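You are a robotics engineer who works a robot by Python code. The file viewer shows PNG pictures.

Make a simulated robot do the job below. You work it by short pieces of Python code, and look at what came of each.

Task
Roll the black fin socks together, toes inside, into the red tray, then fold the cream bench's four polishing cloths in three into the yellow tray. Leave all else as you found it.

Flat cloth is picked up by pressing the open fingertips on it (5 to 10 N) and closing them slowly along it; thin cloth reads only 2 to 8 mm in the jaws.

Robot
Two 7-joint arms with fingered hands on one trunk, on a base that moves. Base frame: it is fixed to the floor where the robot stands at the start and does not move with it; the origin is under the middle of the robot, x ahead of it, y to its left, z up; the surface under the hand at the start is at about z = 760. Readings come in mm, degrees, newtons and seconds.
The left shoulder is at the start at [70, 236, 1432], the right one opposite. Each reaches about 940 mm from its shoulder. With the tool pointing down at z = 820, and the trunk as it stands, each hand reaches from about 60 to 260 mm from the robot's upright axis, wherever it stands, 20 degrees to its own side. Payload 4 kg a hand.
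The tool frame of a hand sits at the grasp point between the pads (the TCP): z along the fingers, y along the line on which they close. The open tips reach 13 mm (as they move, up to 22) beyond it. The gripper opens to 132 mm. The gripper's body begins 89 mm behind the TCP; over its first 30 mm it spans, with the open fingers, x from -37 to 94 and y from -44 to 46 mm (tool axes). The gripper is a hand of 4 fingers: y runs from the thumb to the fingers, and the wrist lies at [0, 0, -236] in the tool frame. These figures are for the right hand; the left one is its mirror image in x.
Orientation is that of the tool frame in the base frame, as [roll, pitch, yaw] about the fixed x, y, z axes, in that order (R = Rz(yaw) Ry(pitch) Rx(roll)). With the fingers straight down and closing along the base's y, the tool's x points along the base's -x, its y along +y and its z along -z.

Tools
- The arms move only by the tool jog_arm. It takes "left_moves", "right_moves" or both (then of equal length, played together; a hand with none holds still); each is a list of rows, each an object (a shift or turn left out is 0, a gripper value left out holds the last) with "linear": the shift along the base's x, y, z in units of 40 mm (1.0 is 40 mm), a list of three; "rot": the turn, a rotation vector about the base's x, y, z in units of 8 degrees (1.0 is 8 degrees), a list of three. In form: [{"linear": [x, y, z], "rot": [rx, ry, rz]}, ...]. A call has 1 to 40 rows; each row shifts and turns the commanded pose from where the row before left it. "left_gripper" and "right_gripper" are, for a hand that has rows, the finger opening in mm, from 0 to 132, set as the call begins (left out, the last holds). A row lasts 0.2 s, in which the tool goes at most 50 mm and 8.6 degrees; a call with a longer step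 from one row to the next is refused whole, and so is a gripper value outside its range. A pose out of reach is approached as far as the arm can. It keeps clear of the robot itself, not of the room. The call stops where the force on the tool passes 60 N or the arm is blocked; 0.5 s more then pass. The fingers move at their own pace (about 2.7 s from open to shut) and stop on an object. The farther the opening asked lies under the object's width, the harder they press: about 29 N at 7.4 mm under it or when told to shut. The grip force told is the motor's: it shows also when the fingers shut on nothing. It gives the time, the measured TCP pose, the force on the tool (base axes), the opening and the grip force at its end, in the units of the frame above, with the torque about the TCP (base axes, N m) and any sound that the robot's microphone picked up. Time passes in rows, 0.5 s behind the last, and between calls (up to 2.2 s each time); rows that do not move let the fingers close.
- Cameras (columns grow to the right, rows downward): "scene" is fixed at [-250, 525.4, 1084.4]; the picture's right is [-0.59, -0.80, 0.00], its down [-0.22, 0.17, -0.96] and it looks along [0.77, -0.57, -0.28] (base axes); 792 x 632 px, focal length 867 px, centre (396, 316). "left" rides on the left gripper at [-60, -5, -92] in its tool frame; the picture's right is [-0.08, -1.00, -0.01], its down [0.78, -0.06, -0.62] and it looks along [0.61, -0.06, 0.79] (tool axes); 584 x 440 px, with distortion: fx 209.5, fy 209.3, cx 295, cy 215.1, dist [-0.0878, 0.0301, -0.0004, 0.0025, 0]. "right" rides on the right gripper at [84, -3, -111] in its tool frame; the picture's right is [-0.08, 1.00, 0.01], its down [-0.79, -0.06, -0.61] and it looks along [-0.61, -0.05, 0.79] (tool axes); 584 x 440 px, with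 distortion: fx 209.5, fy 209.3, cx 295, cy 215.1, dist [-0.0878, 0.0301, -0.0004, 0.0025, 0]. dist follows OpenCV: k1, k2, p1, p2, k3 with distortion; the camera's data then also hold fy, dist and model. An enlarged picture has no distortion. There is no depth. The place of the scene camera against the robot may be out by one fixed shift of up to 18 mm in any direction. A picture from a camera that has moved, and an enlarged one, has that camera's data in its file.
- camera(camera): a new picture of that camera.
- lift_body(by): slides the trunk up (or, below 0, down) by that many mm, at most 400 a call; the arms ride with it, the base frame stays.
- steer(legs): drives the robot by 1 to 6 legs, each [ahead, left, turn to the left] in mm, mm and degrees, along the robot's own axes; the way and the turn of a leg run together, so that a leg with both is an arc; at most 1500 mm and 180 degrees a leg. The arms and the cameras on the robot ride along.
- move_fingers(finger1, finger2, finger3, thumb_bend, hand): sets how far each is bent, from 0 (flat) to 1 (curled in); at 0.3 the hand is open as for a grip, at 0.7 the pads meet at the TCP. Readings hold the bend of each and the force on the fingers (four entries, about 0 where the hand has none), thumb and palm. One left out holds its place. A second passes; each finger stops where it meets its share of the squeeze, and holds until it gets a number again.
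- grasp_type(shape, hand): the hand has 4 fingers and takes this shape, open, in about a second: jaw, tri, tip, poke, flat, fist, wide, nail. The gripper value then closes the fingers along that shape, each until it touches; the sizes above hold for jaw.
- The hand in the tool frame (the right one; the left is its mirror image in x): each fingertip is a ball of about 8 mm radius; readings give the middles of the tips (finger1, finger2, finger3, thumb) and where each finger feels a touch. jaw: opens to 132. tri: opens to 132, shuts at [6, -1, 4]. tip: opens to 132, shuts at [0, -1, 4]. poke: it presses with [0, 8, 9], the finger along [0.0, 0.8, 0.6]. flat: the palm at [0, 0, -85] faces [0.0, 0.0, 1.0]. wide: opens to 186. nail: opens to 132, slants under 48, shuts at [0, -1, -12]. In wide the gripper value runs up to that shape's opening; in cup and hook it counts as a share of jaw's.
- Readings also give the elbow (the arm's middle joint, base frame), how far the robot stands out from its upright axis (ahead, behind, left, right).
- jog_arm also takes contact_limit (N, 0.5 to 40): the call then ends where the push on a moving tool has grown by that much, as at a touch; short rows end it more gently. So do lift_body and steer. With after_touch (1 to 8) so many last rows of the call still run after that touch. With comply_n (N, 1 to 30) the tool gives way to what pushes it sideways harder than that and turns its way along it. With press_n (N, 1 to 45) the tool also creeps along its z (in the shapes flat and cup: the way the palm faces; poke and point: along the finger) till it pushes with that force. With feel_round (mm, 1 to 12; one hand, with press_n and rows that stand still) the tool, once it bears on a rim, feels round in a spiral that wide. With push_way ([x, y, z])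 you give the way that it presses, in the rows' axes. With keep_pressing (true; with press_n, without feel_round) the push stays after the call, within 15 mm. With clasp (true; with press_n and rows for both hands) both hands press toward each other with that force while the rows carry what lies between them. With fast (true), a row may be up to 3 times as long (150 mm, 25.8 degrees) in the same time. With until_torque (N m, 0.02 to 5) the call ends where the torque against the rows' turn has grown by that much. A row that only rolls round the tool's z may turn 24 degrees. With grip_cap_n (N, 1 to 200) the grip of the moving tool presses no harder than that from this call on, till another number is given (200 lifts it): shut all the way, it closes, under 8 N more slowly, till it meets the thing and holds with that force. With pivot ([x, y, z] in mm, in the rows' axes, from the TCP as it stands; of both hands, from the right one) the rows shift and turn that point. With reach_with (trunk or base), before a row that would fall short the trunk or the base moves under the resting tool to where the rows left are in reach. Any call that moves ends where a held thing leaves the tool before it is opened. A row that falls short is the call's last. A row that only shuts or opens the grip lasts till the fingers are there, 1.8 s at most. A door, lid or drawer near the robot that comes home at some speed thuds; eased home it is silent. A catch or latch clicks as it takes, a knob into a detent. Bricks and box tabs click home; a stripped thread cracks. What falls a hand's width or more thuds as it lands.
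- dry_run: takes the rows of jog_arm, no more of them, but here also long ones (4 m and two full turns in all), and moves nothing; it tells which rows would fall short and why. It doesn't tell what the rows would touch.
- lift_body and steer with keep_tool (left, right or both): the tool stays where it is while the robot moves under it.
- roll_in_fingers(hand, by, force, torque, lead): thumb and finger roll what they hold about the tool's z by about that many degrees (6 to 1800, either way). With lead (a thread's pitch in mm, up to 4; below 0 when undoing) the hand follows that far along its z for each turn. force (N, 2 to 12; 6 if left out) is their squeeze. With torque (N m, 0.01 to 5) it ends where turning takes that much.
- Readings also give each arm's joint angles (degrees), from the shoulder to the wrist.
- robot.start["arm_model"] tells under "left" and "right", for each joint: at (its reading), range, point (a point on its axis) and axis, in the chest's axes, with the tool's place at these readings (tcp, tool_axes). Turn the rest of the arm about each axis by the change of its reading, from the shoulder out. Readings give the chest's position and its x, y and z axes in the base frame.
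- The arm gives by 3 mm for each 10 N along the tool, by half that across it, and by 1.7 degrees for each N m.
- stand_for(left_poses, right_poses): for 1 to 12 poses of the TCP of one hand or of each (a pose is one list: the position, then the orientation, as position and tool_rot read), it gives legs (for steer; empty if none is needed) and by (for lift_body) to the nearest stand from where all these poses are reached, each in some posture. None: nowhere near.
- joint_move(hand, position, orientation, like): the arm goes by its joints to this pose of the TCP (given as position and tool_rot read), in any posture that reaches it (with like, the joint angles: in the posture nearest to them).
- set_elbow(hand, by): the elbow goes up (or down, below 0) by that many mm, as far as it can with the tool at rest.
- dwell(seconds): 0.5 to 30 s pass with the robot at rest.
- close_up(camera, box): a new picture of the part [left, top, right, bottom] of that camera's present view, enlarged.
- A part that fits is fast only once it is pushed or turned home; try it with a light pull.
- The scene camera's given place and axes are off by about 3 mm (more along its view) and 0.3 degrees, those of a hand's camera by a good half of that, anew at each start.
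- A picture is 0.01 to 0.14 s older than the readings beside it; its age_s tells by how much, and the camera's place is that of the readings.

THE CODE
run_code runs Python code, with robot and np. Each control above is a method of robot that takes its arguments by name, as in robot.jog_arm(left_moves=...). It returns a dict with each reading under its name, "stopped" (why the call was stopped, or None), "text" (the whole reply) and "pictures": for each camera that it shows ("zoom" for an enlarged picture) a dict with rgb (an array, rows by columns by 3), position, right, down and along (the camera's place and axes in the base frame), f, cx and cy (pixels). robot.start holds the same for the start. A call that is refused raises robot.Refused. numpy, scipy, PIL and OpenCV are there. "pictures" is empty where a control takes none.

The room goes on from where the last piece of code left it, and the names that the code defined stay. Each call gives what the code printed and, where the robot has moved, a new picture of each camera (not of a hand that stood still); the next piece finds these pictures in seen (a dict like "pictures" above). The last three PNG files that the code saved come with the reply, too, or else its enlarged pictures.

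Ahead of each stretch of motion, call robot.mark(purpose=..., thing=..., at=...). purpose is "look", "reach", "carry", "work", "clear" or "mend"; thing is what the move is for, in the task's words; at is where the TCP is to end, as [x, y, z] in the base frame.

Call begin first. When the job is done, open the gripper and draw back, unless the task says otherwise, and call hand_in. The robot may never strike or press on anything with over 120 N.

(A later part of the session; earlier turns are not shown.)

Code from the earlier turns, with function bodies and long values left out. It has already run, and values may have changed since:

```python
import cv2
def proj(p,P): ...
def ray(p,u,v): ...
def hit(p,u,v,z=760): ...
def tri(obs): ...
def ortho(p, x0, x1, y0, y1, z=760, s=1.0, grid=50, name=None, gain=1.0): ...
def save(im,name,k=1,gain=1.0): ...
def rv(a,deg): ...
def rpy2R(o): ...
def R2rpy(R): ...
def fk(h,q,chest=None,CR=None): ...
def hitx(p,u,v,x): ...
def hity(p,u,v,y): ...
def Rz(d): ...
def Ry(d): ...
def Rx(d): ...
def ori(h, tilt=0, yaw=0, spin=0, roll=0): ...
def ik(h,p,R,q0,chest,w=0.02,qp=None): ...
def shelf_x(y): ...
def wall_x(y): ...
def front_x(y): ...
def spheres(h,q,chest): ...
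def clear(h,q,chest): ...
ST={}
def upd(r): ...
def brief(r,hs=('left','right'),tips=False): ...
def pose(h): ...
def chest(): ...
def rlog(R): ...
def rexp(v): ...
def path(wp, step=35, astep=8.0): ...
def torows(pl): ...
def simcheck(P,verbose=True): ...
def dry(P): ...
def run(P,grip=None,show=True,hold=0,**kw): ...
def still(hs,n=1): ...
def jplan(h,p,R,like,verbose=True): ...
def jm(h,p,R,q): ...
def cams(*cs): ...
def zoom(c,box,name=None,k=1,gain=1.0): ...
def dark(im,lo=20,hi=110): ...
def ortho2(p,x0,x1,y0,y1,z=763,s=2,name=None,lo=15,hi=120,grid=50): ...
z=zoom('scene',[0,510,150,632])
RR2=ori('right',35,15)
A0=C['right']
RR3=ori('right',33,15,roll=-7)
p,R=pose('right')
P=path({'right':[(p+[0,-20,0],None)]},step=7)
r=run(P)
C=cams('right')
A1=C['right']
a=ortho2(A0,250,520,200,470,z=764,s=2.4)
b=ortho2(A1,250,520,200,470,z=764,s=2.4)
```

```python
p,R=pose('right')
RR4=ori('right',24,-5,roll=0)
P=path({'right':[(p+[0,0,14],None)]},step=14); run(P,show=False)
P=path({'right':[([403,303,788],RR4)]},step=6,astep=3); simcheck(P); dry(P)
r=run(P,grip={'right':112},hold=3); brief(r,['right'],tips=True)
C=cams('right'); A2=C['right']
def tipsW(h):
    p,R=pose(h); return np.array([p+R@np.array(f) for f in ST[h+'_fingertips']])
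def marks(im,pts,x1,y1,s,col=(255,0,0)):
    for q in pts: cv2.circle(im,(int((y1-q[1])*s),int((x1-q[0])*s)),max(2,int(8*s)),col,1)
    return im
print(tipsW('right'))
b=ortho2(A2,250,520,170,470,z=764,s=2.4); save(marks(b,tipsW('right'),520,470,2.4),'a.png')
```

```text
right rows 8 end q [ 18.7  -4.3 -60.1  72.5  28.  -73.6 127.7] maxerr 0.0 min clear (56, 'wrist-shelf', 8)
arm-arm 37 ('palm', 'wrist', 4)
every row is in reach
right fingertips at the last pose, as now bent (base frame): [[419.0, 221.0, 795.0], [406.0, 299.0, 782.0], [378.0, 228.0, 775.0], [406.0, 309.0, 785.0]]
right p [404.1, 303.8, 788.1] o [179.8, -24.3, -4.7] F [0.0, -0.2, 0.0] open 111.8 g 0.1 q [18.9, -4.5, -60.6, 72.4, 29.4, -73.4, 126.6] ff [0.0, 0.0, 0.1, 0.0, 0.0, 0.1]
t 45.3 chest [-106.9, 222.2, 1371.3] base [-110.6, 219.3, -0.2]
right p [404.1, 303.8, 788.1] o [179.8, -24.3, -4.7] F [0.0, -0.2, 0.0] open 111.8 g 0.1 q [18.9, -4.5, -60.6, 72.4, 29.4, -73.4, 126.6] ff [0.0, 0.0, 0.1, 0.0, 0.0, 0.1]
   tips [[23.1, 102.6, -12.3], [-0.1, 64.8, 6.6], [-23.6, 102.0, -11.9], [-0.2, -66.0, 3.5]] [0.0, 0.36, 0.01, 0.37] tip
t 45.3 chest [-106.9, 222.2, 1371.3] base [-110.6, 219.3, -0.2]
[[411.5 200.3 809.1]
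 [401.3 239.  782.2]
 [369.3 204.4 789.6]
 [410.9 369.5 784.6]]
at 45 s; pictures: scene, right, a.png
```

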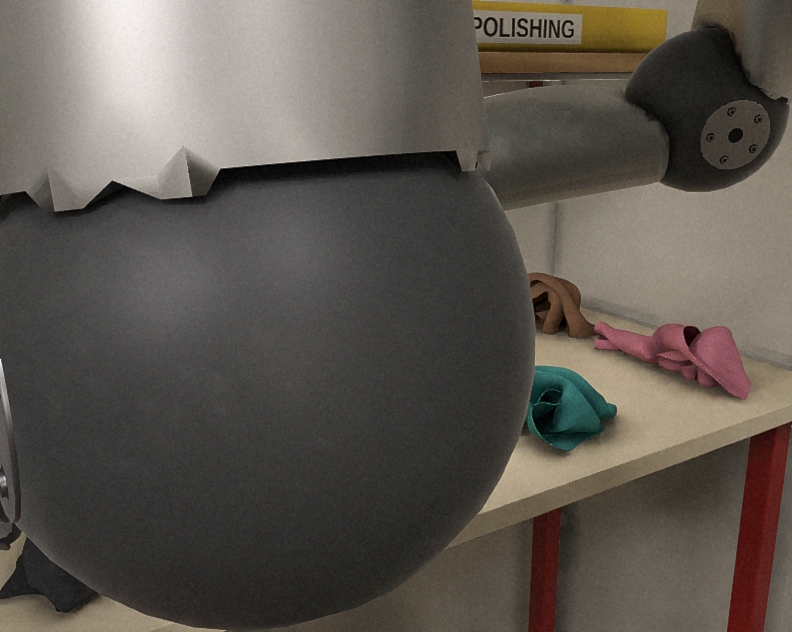

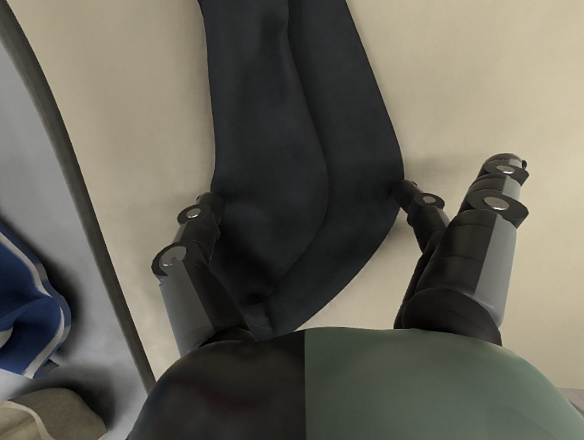

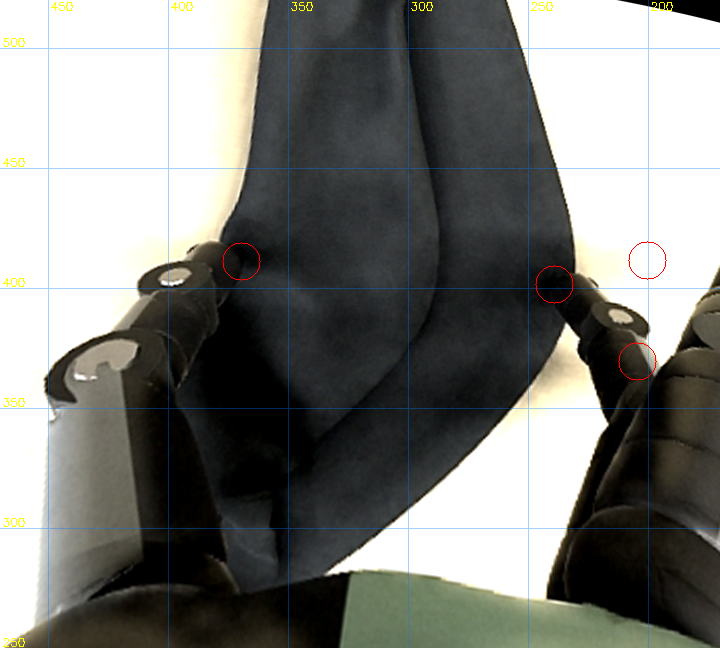

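```python
rows=[{'linear':[0,0,-4/40],'rot':[-0.5/8,0,0]}]*2+[{'linear':[0,0,0]}]*5
r=upd(robot.jog_arm(right_moves=rows,right_gripper=108,press_n=4,push_way=[0,0,-1])); brief(r,['right'],tips=True)
r=upd(robot.jog_arm(**still(['right'],6),right_gripper=62,press_n=4,push_way=[0,0,-1])); brief(r,['right'],tips=True)
C=cams('right'); A3=C['right']
b=ortho2(A3,250,520,170,470,z=764,s=2.4); save(marks(b,tipsW('right'),520,470,2.4),'a.png')
```

```text
right p [403.9, 304.1, 776.1] o [179.1, -24.3, -4.4] F [-0.2, -1.2, 3.8] open 108.2 g 0.1 q [18.8, -5.5, -60.4, 69.3, 29.0, -71.6, 126.8] ff [0.1, 0.1, 0.1, 0.0, 1.0, 0.0]
   tips [[22.9, 99.6, -9.9], [0.0, 62.1, 5.7], [-23.0, 102.1, -10.9], [-0.7, -64.3, 4.1]] [0.03, 0.37, 0.01, 0.37] tip
t 46.9 chest [-107.4, 222.0, 1371.3] base [-110.6, 219.3, -0.2]
right p [403.9, 304.0, 777.3] o [178.6, -24.3, -4.3] F [0.3, 0.2, 5.2] open 71.5 g 0.0 q [19.1, -5.6, -60.8, 69.3, 29.4, -72.1, 126.8] ff [0.0, 0.1, 0.1, 0.0, 1.2, 0.1]
   tips [[22.3, 101.7, -12.5], [0.6, 43.7, 4.7], [-23.0, 103.0, -11.6], [0.5, -45.1, 4.2]] [0.01, 0.48, 0.0, 0.48] tip
t 49.8 chest [-107.4, 222.3, 1371.3] base [-110.6, 219.3, -0.1]
at 50 s; pictures: scene, right, a.png
```

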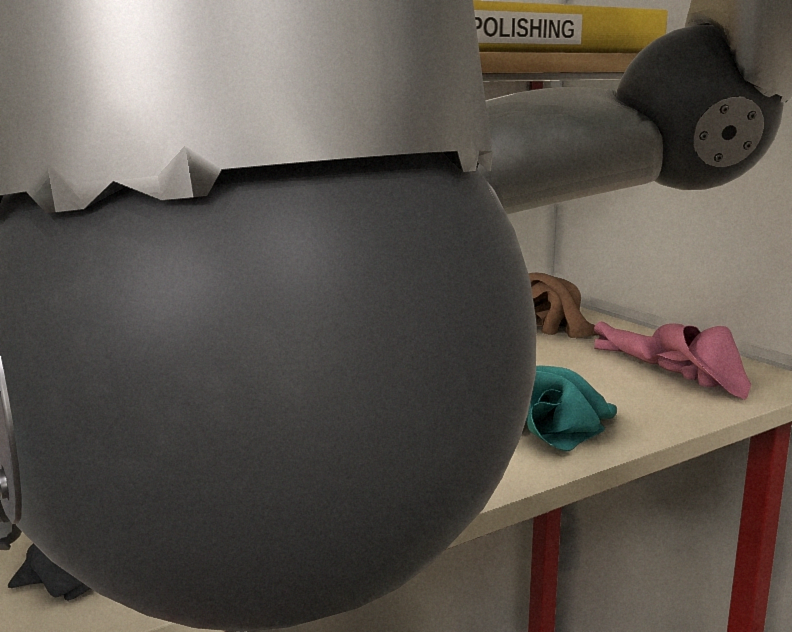

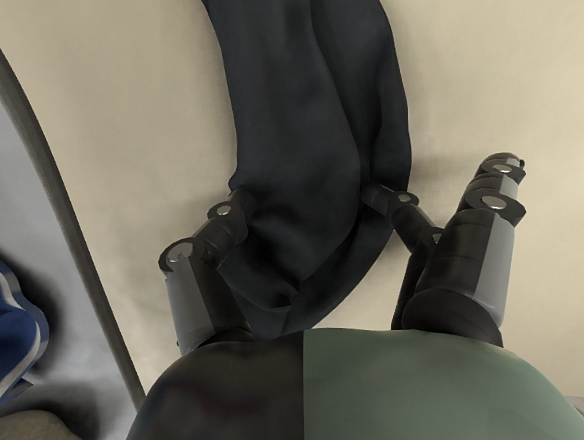

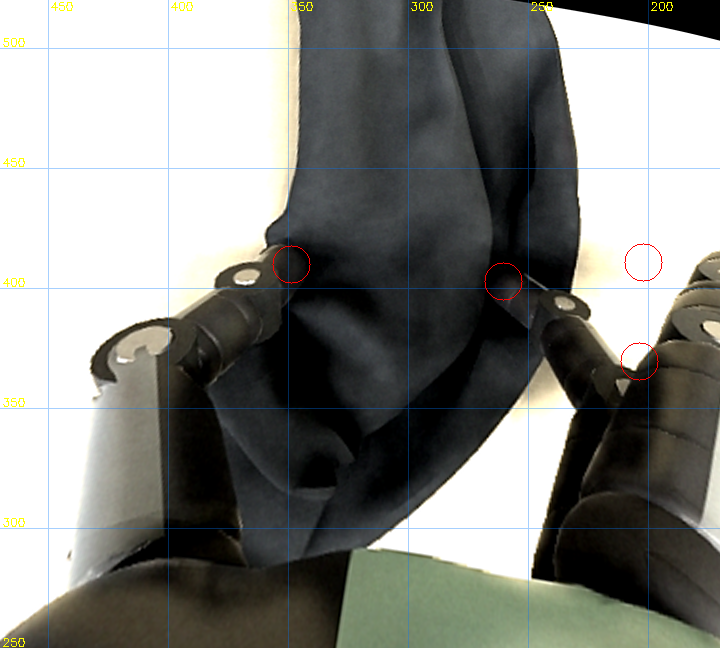

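```python
robot.mark(purpose='clear',thing='black fin socks',at=[330,250,860])
p,R=pose('right')
P=path({'right':[(p+[-3,0,22],None)]},step=11); run(P,show=False)
P=path({'right':[([335,250,865],ori('right',42,15))]},step=25); simcheck(P)
r=run(P,grip={'right':100})
C=cams('right','left')
a=ortho2(C['right'],180,640,180,500,z=766); b=ortho2(C['left'],180,640,180,500,z=766)
save(np.hstack([a,b]),'a.png')
z=zoom('right',[100,0,400,380]); save(dark(z['rgb'],15,95),'z2.png',k=2)
z=zoom('left',[40,40,320,250]); save(dark(z['rgb'],15,95),'z1.png',k=1.6)
```

```text
right rows 5 end q [ 21.8  22.5 -86.1 107.9  47.1 -66.9 117.1] maxerr 0.0 min clear (58, 'wrist-shelf', 0)
arm-arm 36 ('palm', 'wrist', 0)
right p [335.1, 248.9, 865.2] o [-179.8, -42.0, 14.7] F [0.2, -0.3, 0.2] open 97.7 g 0.0 q [23.0, 22.7, -87.3, 107.9, 46.8, -67.3, 118.8] ff [0.0, 0.1, 0.0, 0.0, 0.1, 0.0]
t 52.8 chest [-107.7, 221.3, 1371.8] base [-110.6, 219.3, -0.2]
at 53 s; pictures: scene, right, a.png, z2.png, z1.png
```

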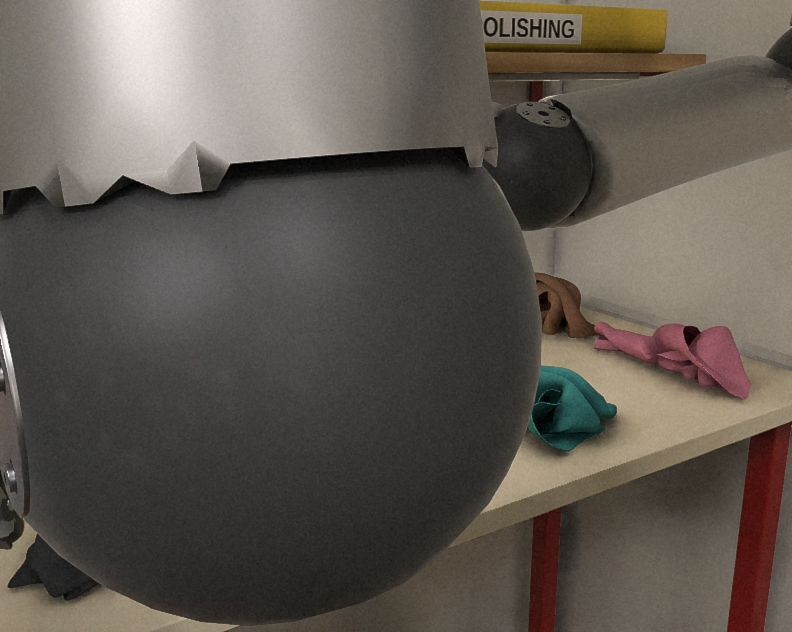

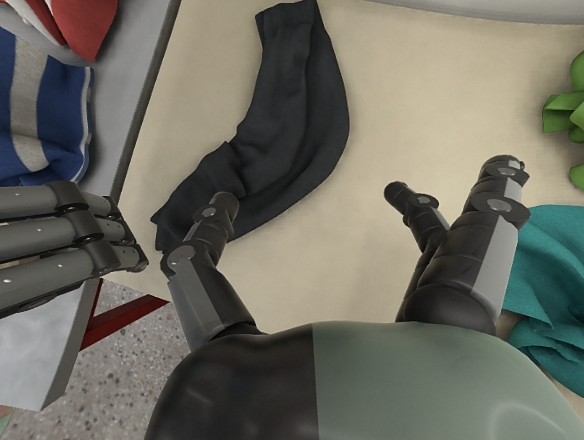

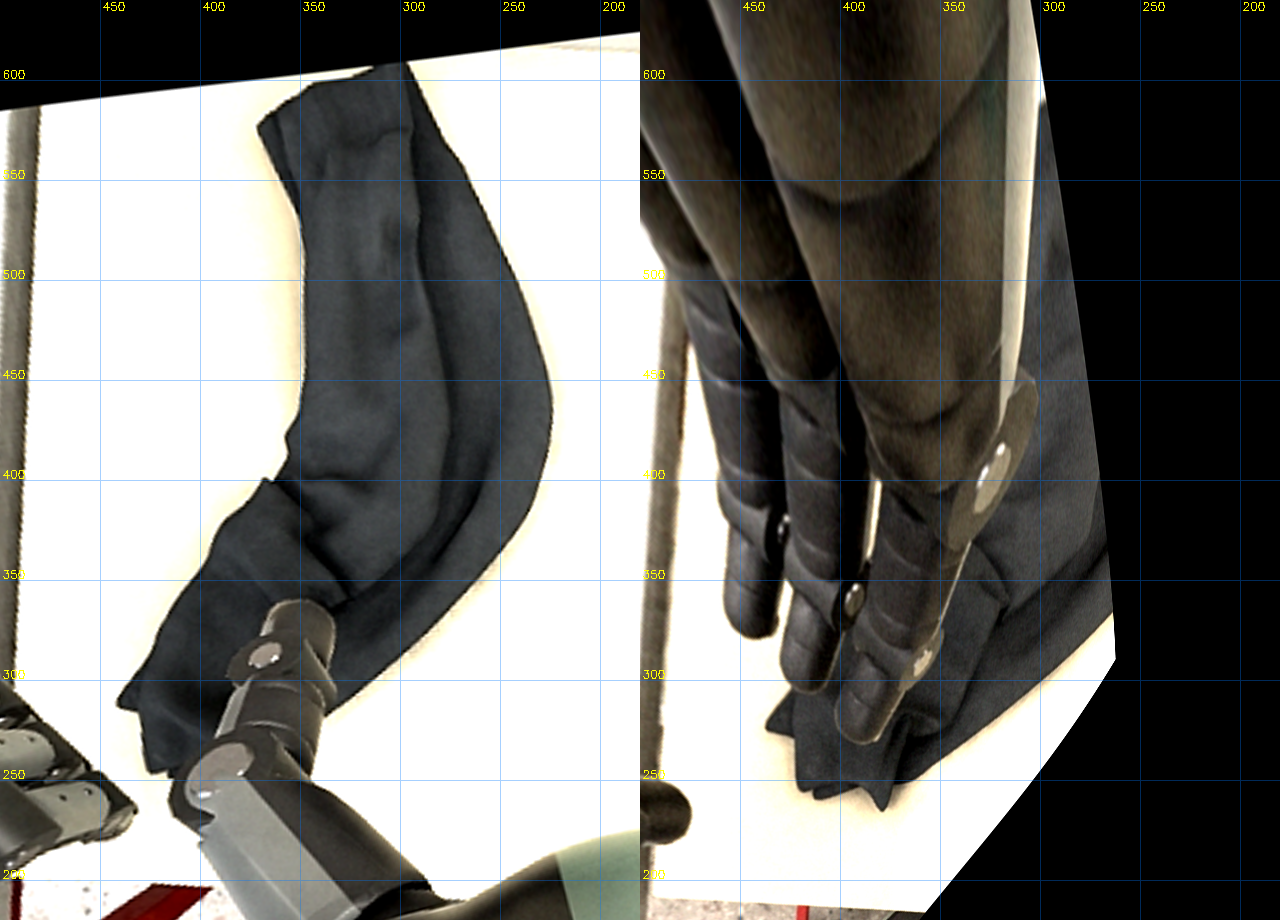

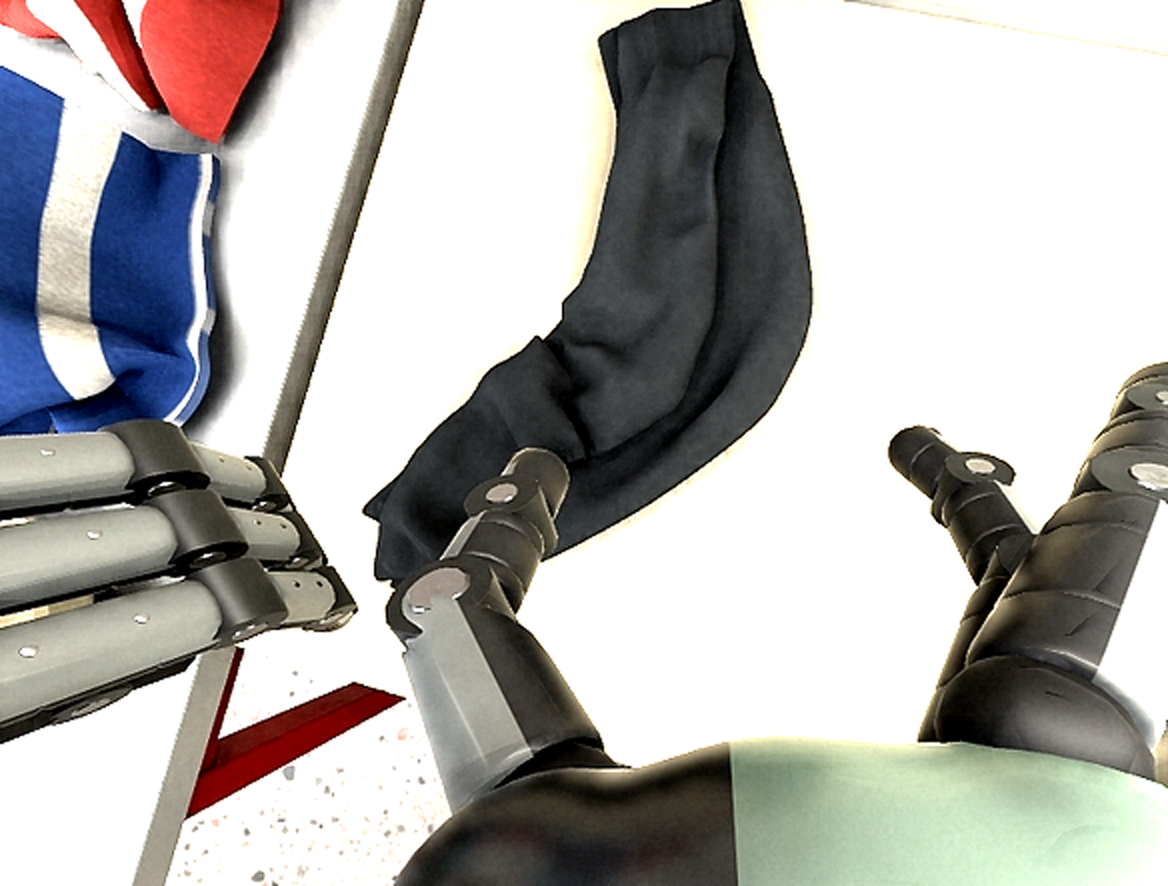

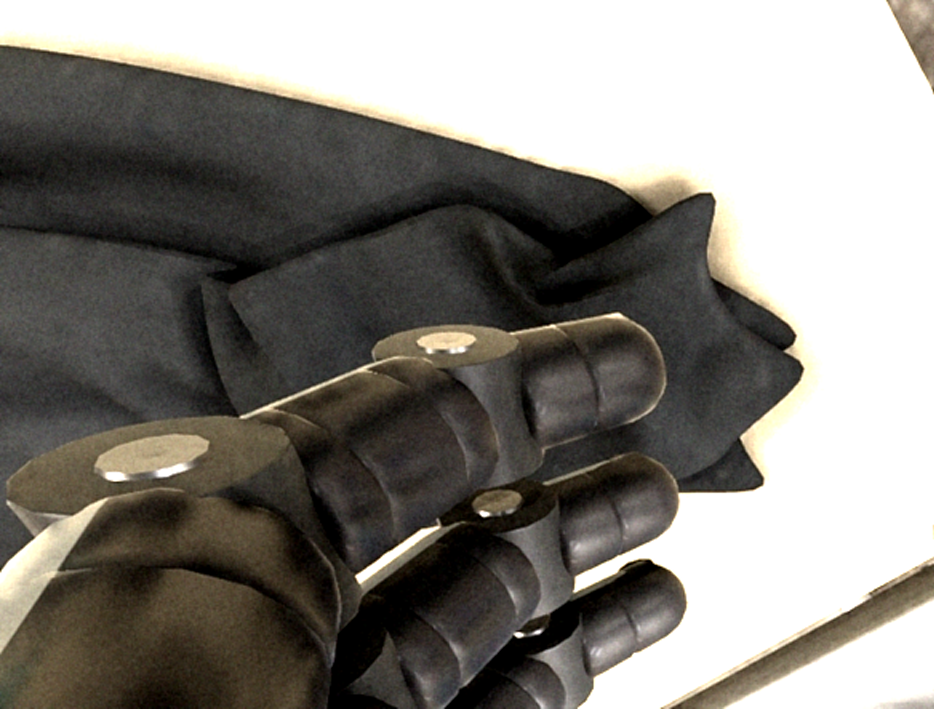

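```python
def U(a): return np.array([np.cos(np.radians(a)),np.sin(np.radians(a)),0])
def RU(a,t): return ori('left',t,a,-90)
qr=jplan('right',[240,50,900],ori('right',45,25),[0,15,-35,120,15,-75,100])
for a,c0,c1 in [(-45,[262,400,780],[300,362,795]),(-20,[262,380,780],[310,362,795]),(0,[250,330,780],[310,330,795])]:
    for t0,t1 in [(45,-30),(45,-45)]:
        P=path({'left':[(c0,RU(a,t0)),(c1,RU(a,t1))]}); print(a,t0,t1); simcheck(P); print(robot.dry_run(left_moves=torows(P['left']))['text'].split('\n')[0][:260])
```

```text
right q [-30.6  54.6 -34.  134.5  13.1 -39.1 118.9] err 0.0 0.0 clear (21, 'fore-rwall', np.float64(1.0)) tip zmin 833 arm-arm 100 mid [313.9 195.2 855.1] [292.2 134.6 856.1] [267.9  81.5 871.6]
-45 45 -30
left rows 16 end q [  12.8    2.2  -30.7   77.8   -0.6 -114.   -16.9] maxerr 10.5 min clear (13, 'wrist-lamp', 15)
arm-arm -3 ('wrist', 'cam', 15)
left hand would fall short: row 3, 4, 5, 6, 11, 12, 13, 14, 15, 16 (row 3: the arm would meet the robot's body; short by 11.0 mm and 8.0 degrees; another posture of the arm reaches the last pose; with reach_with the robot looks for a place from which the rows 
-45 45 -45
left rows 18 end q [  45.7  -12.    -7.7    6.9  -78.1 -114.    55.9] maxerr 25.0 min clear (-1, 'fore-shelf', 18)
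arm-arm -5 ('fore', 'cam', 17)
left hand would fall short: row 3, 4, 5, 6, 11, 12, 13, 14, 15, 16, 17, 18 (row 3: the arm would meet the robot's body; short by 11.0 mm and 8.0 degrees; another posture of the arm reaches the last pose; with reach_with the robot looks for a place from which t
-20 45 -30
left rows 17 end q [  14.3   -3.   -17.4   72.3    0.2 -114.    -3. ] maxerr 13.3 min clear (2, 'wrist-lamp', 16)
arm-arm 28 ('fore', 'cam', 16)
left hand would fall short: row 3, 4, 5, 6, 7, 12, 13, 14, 15, 16, 17 (row 3: the arm would meet the robot's body; short by 11.0 mm and 7.0 degrees; another posture of the arm reaches the last pose; with reach_with the robot looks for a place from which the ro
-20 45 -45
left rows 19 end q [  42.9  -15.   -35.8   11.3   63.2 -114.   -60. ] maxerr 28.1 min clear (5, 'wrist-lamp', 16)
arm-arm -21 ('fore', 'cam', 19)
left hand would fall short: row 3, 4, 5, 6, 7, 12, 13, 14, 15, 16, 17, 18, 19 (row 3: the arm would meet the robot's body; short by 11.0 mm and 7.0 degrees; another posture of the arm reaches the last pose; with reach_with the robot looks for a place from whic
0 45 -30
left rows 18 end q [  14.3   -8.4   -9.    71.     0.8 -114.    11.6] maxerr 9.6 min clear (1, 'wrist-lamp', 17)
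arm-arm -9 ('fore', 'palm', 15)
left hand would fall short: row 18 (row 18: joint 6 at its end (1 is at the shoulder); short by 3.0 mm and 3.0 degrees; another posture of the arm reaches the last pose; with reach_with the robot looks for a place from which the rows are in reach)
0 45 -45
left rows 20 end q [  42.8   -7.9   20.5   14.5  -60.6 -114.    65.5] maxerr 23.0 min clear (5, 'wrist-lamp', 17)
arm-arm -10 ('fore', 'palm', 15)
left hand would fall short: row 18, 19, 20 (row 18: joint 6 at its end (1 is at the shoulder); short by 2.0 mm and 3.0 degrees; another posture of the arm reaches the last pose; with reach_with the robot looks for a place from which the rows are in reach)
at 53 s; pictures: scene
```

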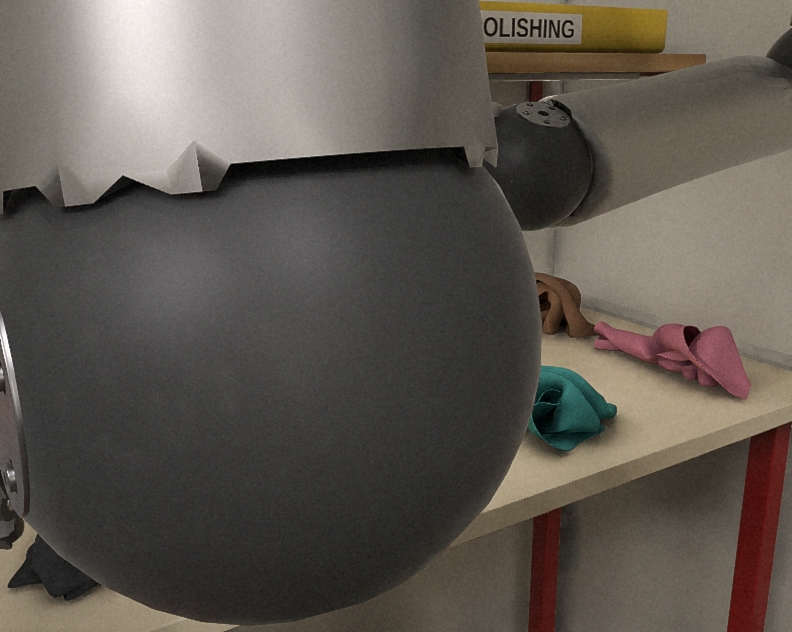

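```python
robot.mark(purpose='reach',thing='toes of both black fin socks',at=[260,402,778])
P=path({'left':[([254,410,812],RU(-45,5)),([260,402,794],RU(-45,7))],'right':[([315,170,880],ori('right',42,20)),([300,90,890],ori('right',42,25))]},step=25)
simcheck(P); dry(P)
r=run(P,grip={'left':50})
r=upd(robot.jog_arm(left_moves=[{'linear':[0,0,-4/40]}]*2+[{'linear':[0,0,0]}]*6,press_n=5,push_way=[0,0,-1])); brief(r,['left'],tips=True); print(tipsW('left'))
z=zoom('left',[130,60,450,300]); save(dark(z['rgb'],15,110),'z1.png',k=1.5)
```

```text
left rows 8 end q [-18.7  -4.7  -1.3 112.6  -4.5 -89.1 -41. ] maxerr 0.0 min clear (96, 'wrist-shelf', 0)
right rows 8 end q [ 15.2  58.1 -73.6 128.   11.  -50.5 141.2] maxerr 0.0 min clear (15, 'fore-rwall', 8)
arm-arm 100 ('cam', 'palm', 0)
every row is in reach
left fingertips at the last pose, as now bent (base frame): [[265.0, 365.0, 793.0], [282.0, 381.0, 792.0], [298.0, 398.0, 793.0], [237.0, 426.0, 786.0]]
right fingertips at the last pose, as now bent (base frame): [[352.0, 2.0, 914.0], [327.0, 40.0, 886.0], [321.0, -13.0, 883.0], [277.0, 146.0, 886.0]]
STOPPED stopped in row 8 (right hand): the arm was blocked (forearm on something outside); the commanded pose is now the measured one
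left p [258.8, 403.0, 796.4] o [173.4, 0.1, 45.1] F [0.4, -0.7, 0.2] open 49.0 g 0.2 q [-18.8, -4.4, -1.6, 113.4, -4.3, -89.9, -40.6] ff [0.0, 0.0, 0.0, 0.0, 0.0, 0.0]
right p [301.2, 101.3, 888.8] o [180.0, -41.9, 24.7] F [0.5, -0.4, 0.1] open 97.8 g 0.1 q [13.5, 55.4, -71.9, 127.8, 11.9, -52.5, 138.7] ff [0.0, 0.0, 0.1, 0.0, 0.1, 0.0]
t 55.0 chest [-107.6, 221.4, 1371.5] base [-110.6, 219.4, -0.2]
left p [258.6, 402.9, 776.8] o [173.5, 0.1, 45.1] F [-0.3, -0.6, 2.9] open 49.2 g 0.0 q [-18.7, -4.2, -1.5, 110.2, -4.4, -86.8, -40.5] ff [0.0, 0.0, 0.1, 0.0, 2.4, 0.0]
   tips [[-22.6, 33.4, 5.1], [-0.2, 33.0, 5.6], [23.5, 33.2, 5.4], [0.3, -33.7, 3.7]] [0.55, 0.55, 0.55, 0.55] jaw
t 56.9 chest [-107.8, 221.1, 1371.5] base [-110.6, 219.4, -0.1]
[[266.6 363.1 775.6]
 [282.1 379.2 775. ]
 [299.  395.8 775.2]
 [235.4 426.4 769.3]]
at 57 s; pictures: scene, right, left, z1.png
```

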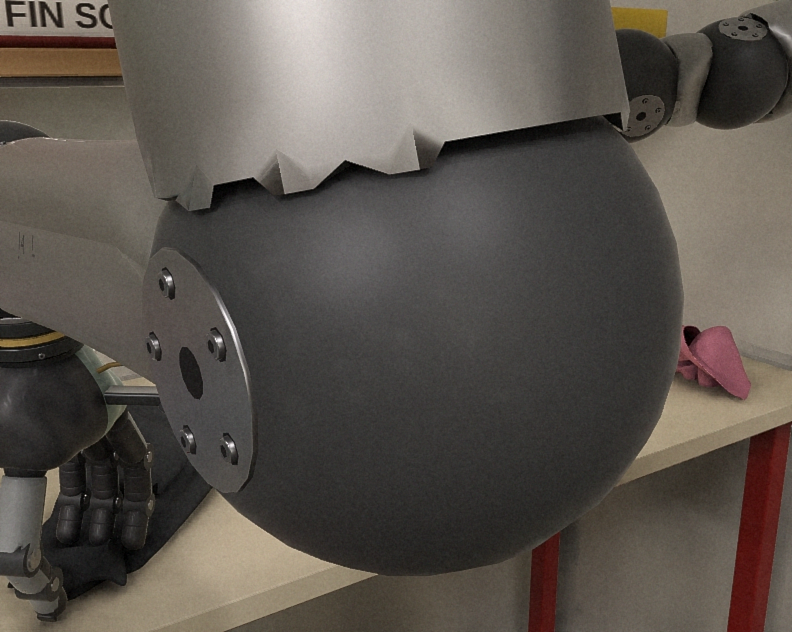

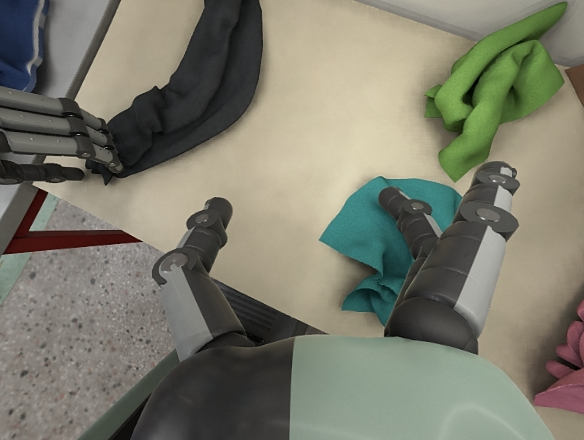

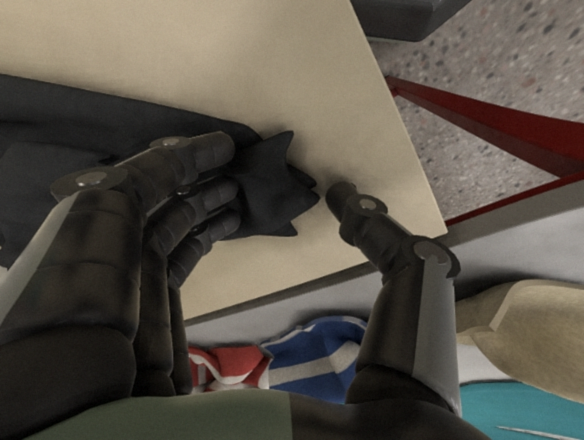

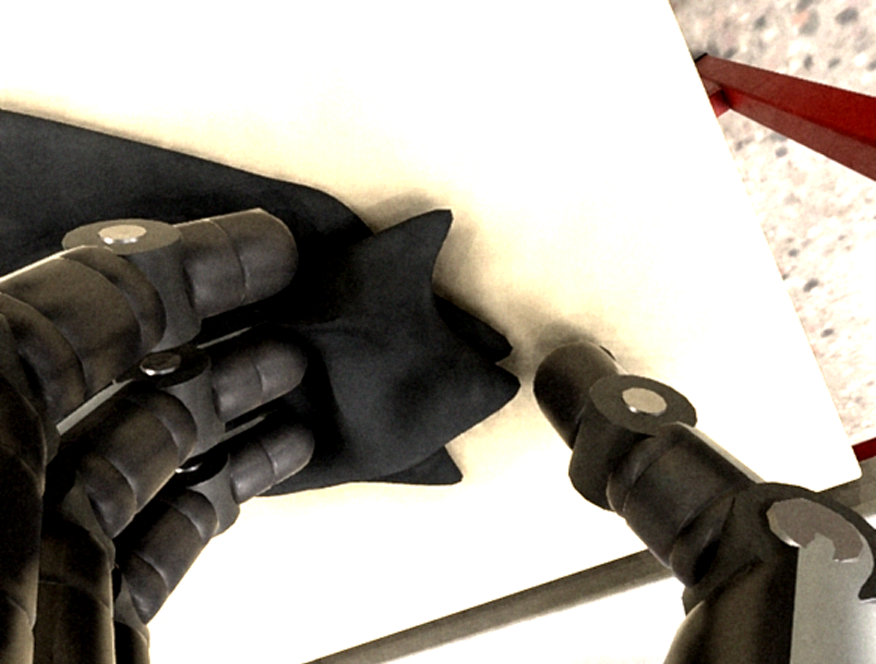

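```python
print(ST['right_elbow'])
robot.mark(purpose='mend',thing='right elbow away from the wall',at=[301,101,889])
r=upd(robot.set_elbow(hand='right',by=-150)); brief(r,['right']); print(r['right_elbow'])
def clear(h,q,chest):
    best=(1e9,'')
    for c,r,n in spheres(h,q,chest):
        dx=max(shelf_x(c[1])-c[0],0); dz=max(1075-c[2],c[2]-1095,0); d=np.hypot(dx,dz)-r
        best=min(best,(d,n+'-shelf'))
        dx=max(shelf_x(c[1])+15-c[0],0); dz=max(1060-c[2],c[2]-1075,0); best=min(best,(np.hypot(dx,dz)-r,n+'-lamp'))
        dx=max(shelf_x(c[1])+10-c[0],0); dz=max(1095-c[2],c[2]-1142,0); best=min(best,(np.hypot(dx,dz)-r,n+'-tray'))
        dx=max(front_x(c[1])-c[0],0); dz=max(c[2]-760,0); best=min(best,(np.hypot(dx,dz)-r,n+'-bench'))
        best=min(best,(wall_x(c[1])-c[0]-r,n+'-wall'),(c[1]+(358 if c[0]>200 else 320)-r,n+'-rwall'))
        best=min(best,(np.linalg.norm(c-np.array([-250,525,1084]))-r-40,n+'-scenecam'))
    return round(best[0]),best[1]
def simcheck(P,verbose=True):
    res={}; W=1e9
    for h,pl in P.items():
        q=np.array(ST[h+'_joint angles'],float); ch=chest(); worst=(1e9,''); em=0; sp=[]
        for i,(p,R) in enumerate(pl):
            q,e,a=ik(h,p,R,q,ch,w=0.05); em=max(em,e,a); c=clear(h,q,ch)
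            if i: worst=min(worst,c+(i,))
            sp.append(spheres(h,q,ch))
        res[h]=sp; W=min(W,worst[0])
        if verbose: print(h,'rows',len(pl)-1,'end q',q.round(),'maxerr',round(em,1),'min clear',worst)
    for h in ('left','right'):
        if h not in res: res[h]=[spheres(h,ST[h+'_joint angles'],chest())]*len(next(iter(P.values())))
    m=min((np.linalg.norm(a[0]-b[0])-a[1]-b[1],a[2],b[2],i) for i,(A,B) in enumerate(zip(res['left'],res['right'])) for a in A for b in B)
    if verbose and m[0]<40: print('arm-arm',round(m[0]),m[1:])
    return W
def dry(P,verbose=True):
    n=len(next(iter(P.values())))-1
    k=int(np.ceil(n/40))
    kw={h+'_moves':torows(pl[::k]+([pl[-1]] if n%k else [])) for h,pl in P.items()}
    t=robot.dry_run(**kw)['text']; ok=t.startswith('every row is in reach')
    if not ok and verbose: print('\n'.join(l[:260] for l in t.split('\n') if 'fingertips' not in l))
    return ok
class Halt(Exception): pass
def go(wp,step=35,astep=8,grip=None,minc=18,hold=0,show=True,**kw):
    P=path(wp,step,astep); W=simcheck(P,verbose=show)
    if W<minc: simcheck(P); raise Halt('clearance %s'%W)
    if not dry(P): raise Halt('reach')
    r=run(P,grip=grip,hold=hold,show=show,**kw)
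    if r.get('stopped') and 'contact_limit' not in kw: brief(r); raise Halt('stopped')
    return r
```

```text
[22.1, -283.0, 1157.9]
right p [300.4, 102.7, 888.6] o [179.9, -41.9, 24.8] F [0.0, -0.4, -0.3] open 97.8 g 0.0 q [-28.8, 15.1, -13.2, 127.5, -14.4, -52.8, 101.4] ff [0.1, 0.1, 0.0, 0.0, 0.1, 0.0]
t 58.9 chest [-108.9, 221.9, 1372.0] base [-110.6, 219.3, -0.2]
[-175.0, -98.1, 1062.1]
at 59 s; pictures: scene
```

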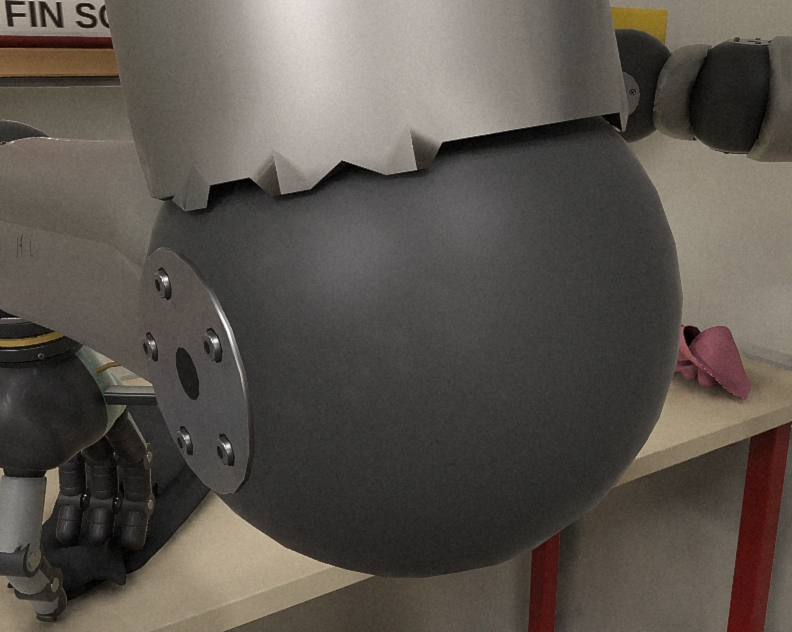

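```python
robot.mark(purpose='work',thing='roll the black fin socks from the toes',at=[280,350,785])
ax=np.cross([0,0,1],U(-45))
rows=[{'rot':list(ax*3/8)}]+[{'linear':[0,0,0]}]*2
r=upd(robot.jog_arm(left_moves=rows,press_n=6,push_way=[0,0,-1])); brief(r,['left']); print(tipsW('left'))
r=upd(robot.jog_arm(**still(['left'],9),left_gripper=7,press_n=6,push_way=[0,0,-1])); brief(r,['left'],tips=True)
z=zoom('left',[130,60,450,300]); save(dark(z['rgb'],15,110),'z1.png',k=1.5)
z=zoom('right',[20,60,220,220]); save(dark(z['rgb'],15,110),'z2.png',k=1.5)
z=zoom('scene',[0,450,240,632]); save(dark(z['rgb'],10,100),'z3.png',k=1)
```

```text
left p [258.3, 402.9, 774.7] o [176.5, -0.1, 45.1] F [0.5, -0.4, 4.7] open 50.2 g 0.1 q [-16.9, -0.5, -5.6, 108.7, -2.8, -89.0, -36.9] ff [0.0, 0.0, 0.1, 0.1, 3.6, 0.1]
t 59.9 chest [-108.5, 221.1, 1372.0] base [-110.6, 219.3, -0.1]
[[266.2 363.1 771.6]
 [282.4 379.9 771.8]
 [298.6 395.9 771.4]
 [233.3 426.9 768. ]]
left p [258.9, 402.0, 774.6] o [176.2, -0.2, 45.2] F [0.1, -1.1, 6.9] open 5.0 g 0.5 q [-16.9, -0.7, -5.5, 108.6, -2.8, -88.7, -36.9] ff [0.0, 0.0, 0.0, 0.0, 0.0, 0.1]
   tips [[-22.7, 9.9, 4.9], [-0.4, 11.8, 5.3], [23.1, 7.7, 3.4], [-0.1, -11.2, 3.2]] [0.7, 0.68, 0.7, 0.68] jaw
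t 62.9 chest [-108.7, 220.9, 1371.9] base [-110.6, 219.3, -0.2]
at 63 s; pictures: scene, left, z1.png, z2.png, z3.png
```

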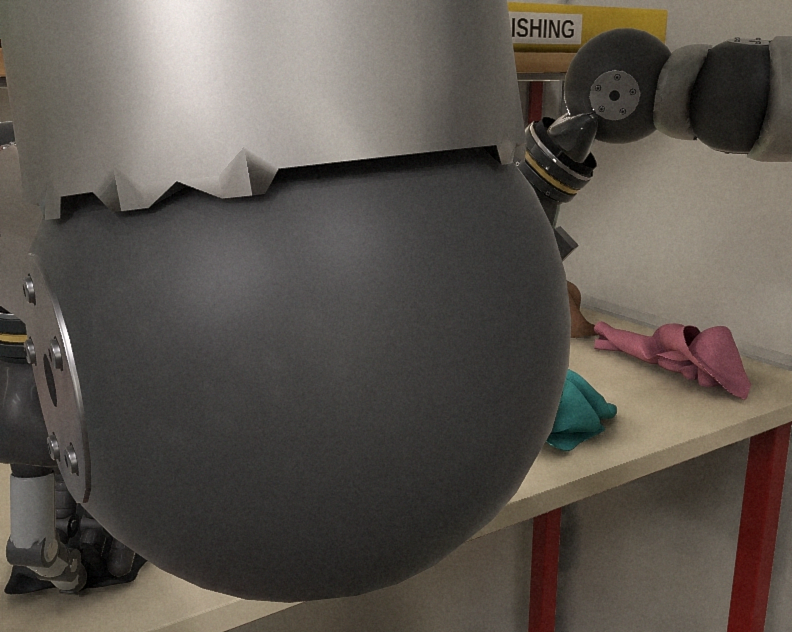

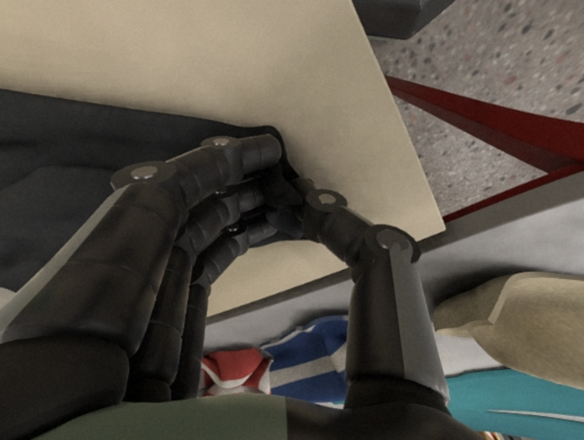

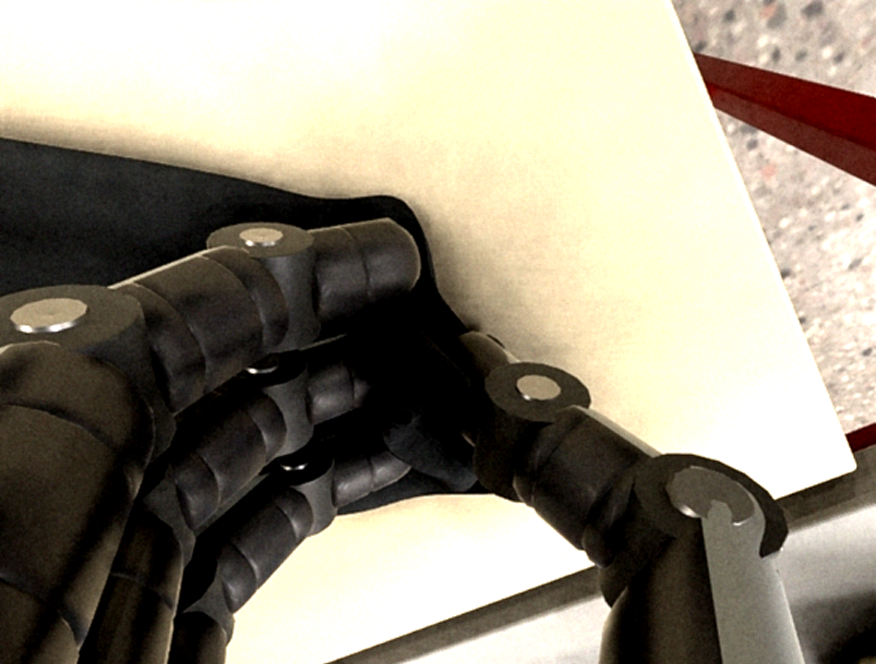

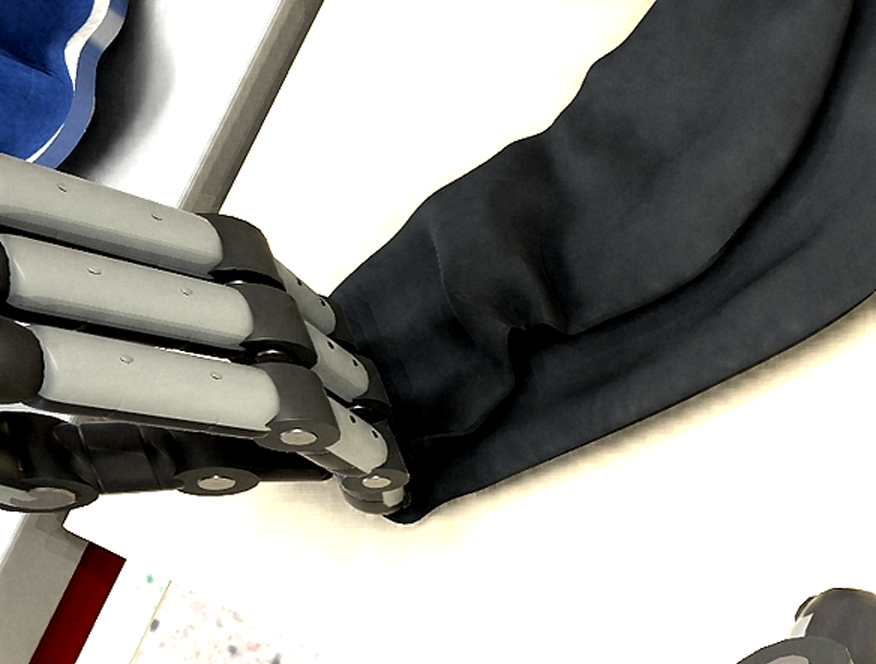

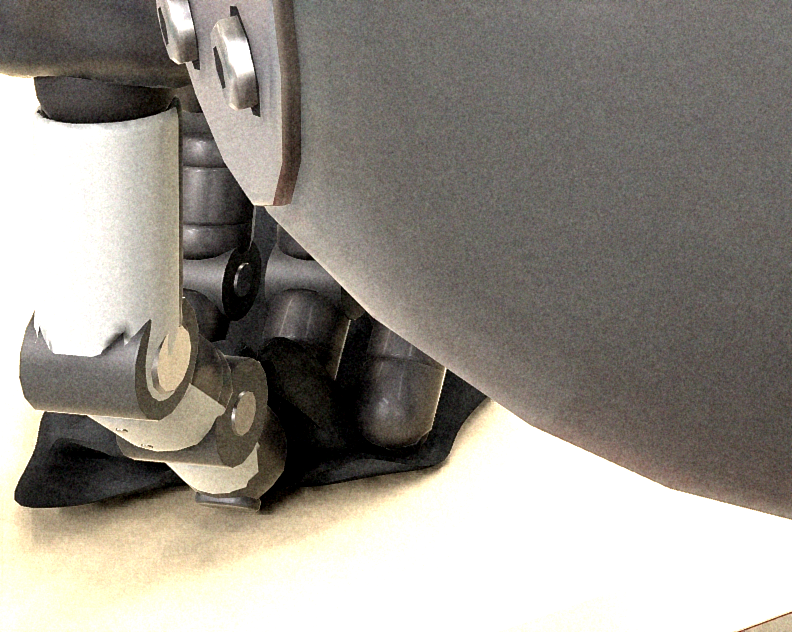

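```python
p,R=pose('left')
r=upd(robot.jog_arm(**still(['left'],2),left_gripper=1.5)); brief(r,['left'],tips=True)
r=go({'left':[(p+[-8,0,22],None),(p+[-20,-10,45],RU(-38,0))]},step=10); brief(r,['left'],tips=True)
z=zoom('left',[130,60,450,300]); save(dark(z['rgb'],15,110),'z1.png',k=1.5)
z=zoom('right',[0,0,300,220]); save(dark(z['rgb'],15,110),'z2.png',k=1.8)
z=zoom('scene',[0,420,280,632]); save(dark(z['rgb'],10,100),'z3.png',k=1)
```

```text
left p [258.4, 402.5, 773.7] o [176.3, -0.1, 45.2] F [-0.9, 0.0, 5.4] open 2.4 g 29.3 q [-17.0, -0.7, -5.4, 108.5, -2.9, -88.7, -37.0] ff [0.1, 0.0, 0.0, 0.0, 0.1, 0.0]
   tips [[-23.6, -5.5, -1.6], [0.0, 12.7, 5.2], [22.8, -3.7, -1.7], [0.1, -5.3, 1.2]] [0.77, 0.67, 0.76, 0.72] jaw
t 63.9 chest [-108.8, 221.1, 1371.9] base [-110.6, 219.4, -0.1]
left rows 6 end q [-17.   4. -13. 116.   0. -99. -25.] maxerr 0.0 min clear (67, 'fore-scenecam', 5)
left p [239.4, 392.6, 818.8] o [-179.9, -0.1, 51.8] F [0.2, -0.9, 0.1] open 0.0 g 28.8 q [-16.9, 4.2, -12.8, 116.3, 0.6, -98.9, -25.3] ff [0.1, 0.0, 0.0, 0.0, 0.1, 0.0]
t 65.6 chest [-108.2, 221.2, 1371.9] base [-110.6, 219.3, -0.1]
left p [239.4, 392.6, 818.8] o [-179.9, -0.1, 51.8] F [0.2, -0.9, 0.1] open 0.0 g 28.8 q [-16.9, 4.2, -12.8, 116.3, 0.6, -98.9, -25.3] ff [0.1, 0.0, 0.0, 0.0, 0.1, 0.0]
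   tips [[-23.0, -7.3, -1.0], [0.8, 16.3, 8.2], [23.1, -7.0, -1.2], [-0.4, 4.2, -2.7]] [0.78, 0.63, 0.77, 0.77] jaw
t 65.6 chest [-108.2, 221.2, 1371.9] base [-110.6, 219.3, -0.1]
at 66 s; pictures: scene, left, z1.png, z2.png, z3.png
```

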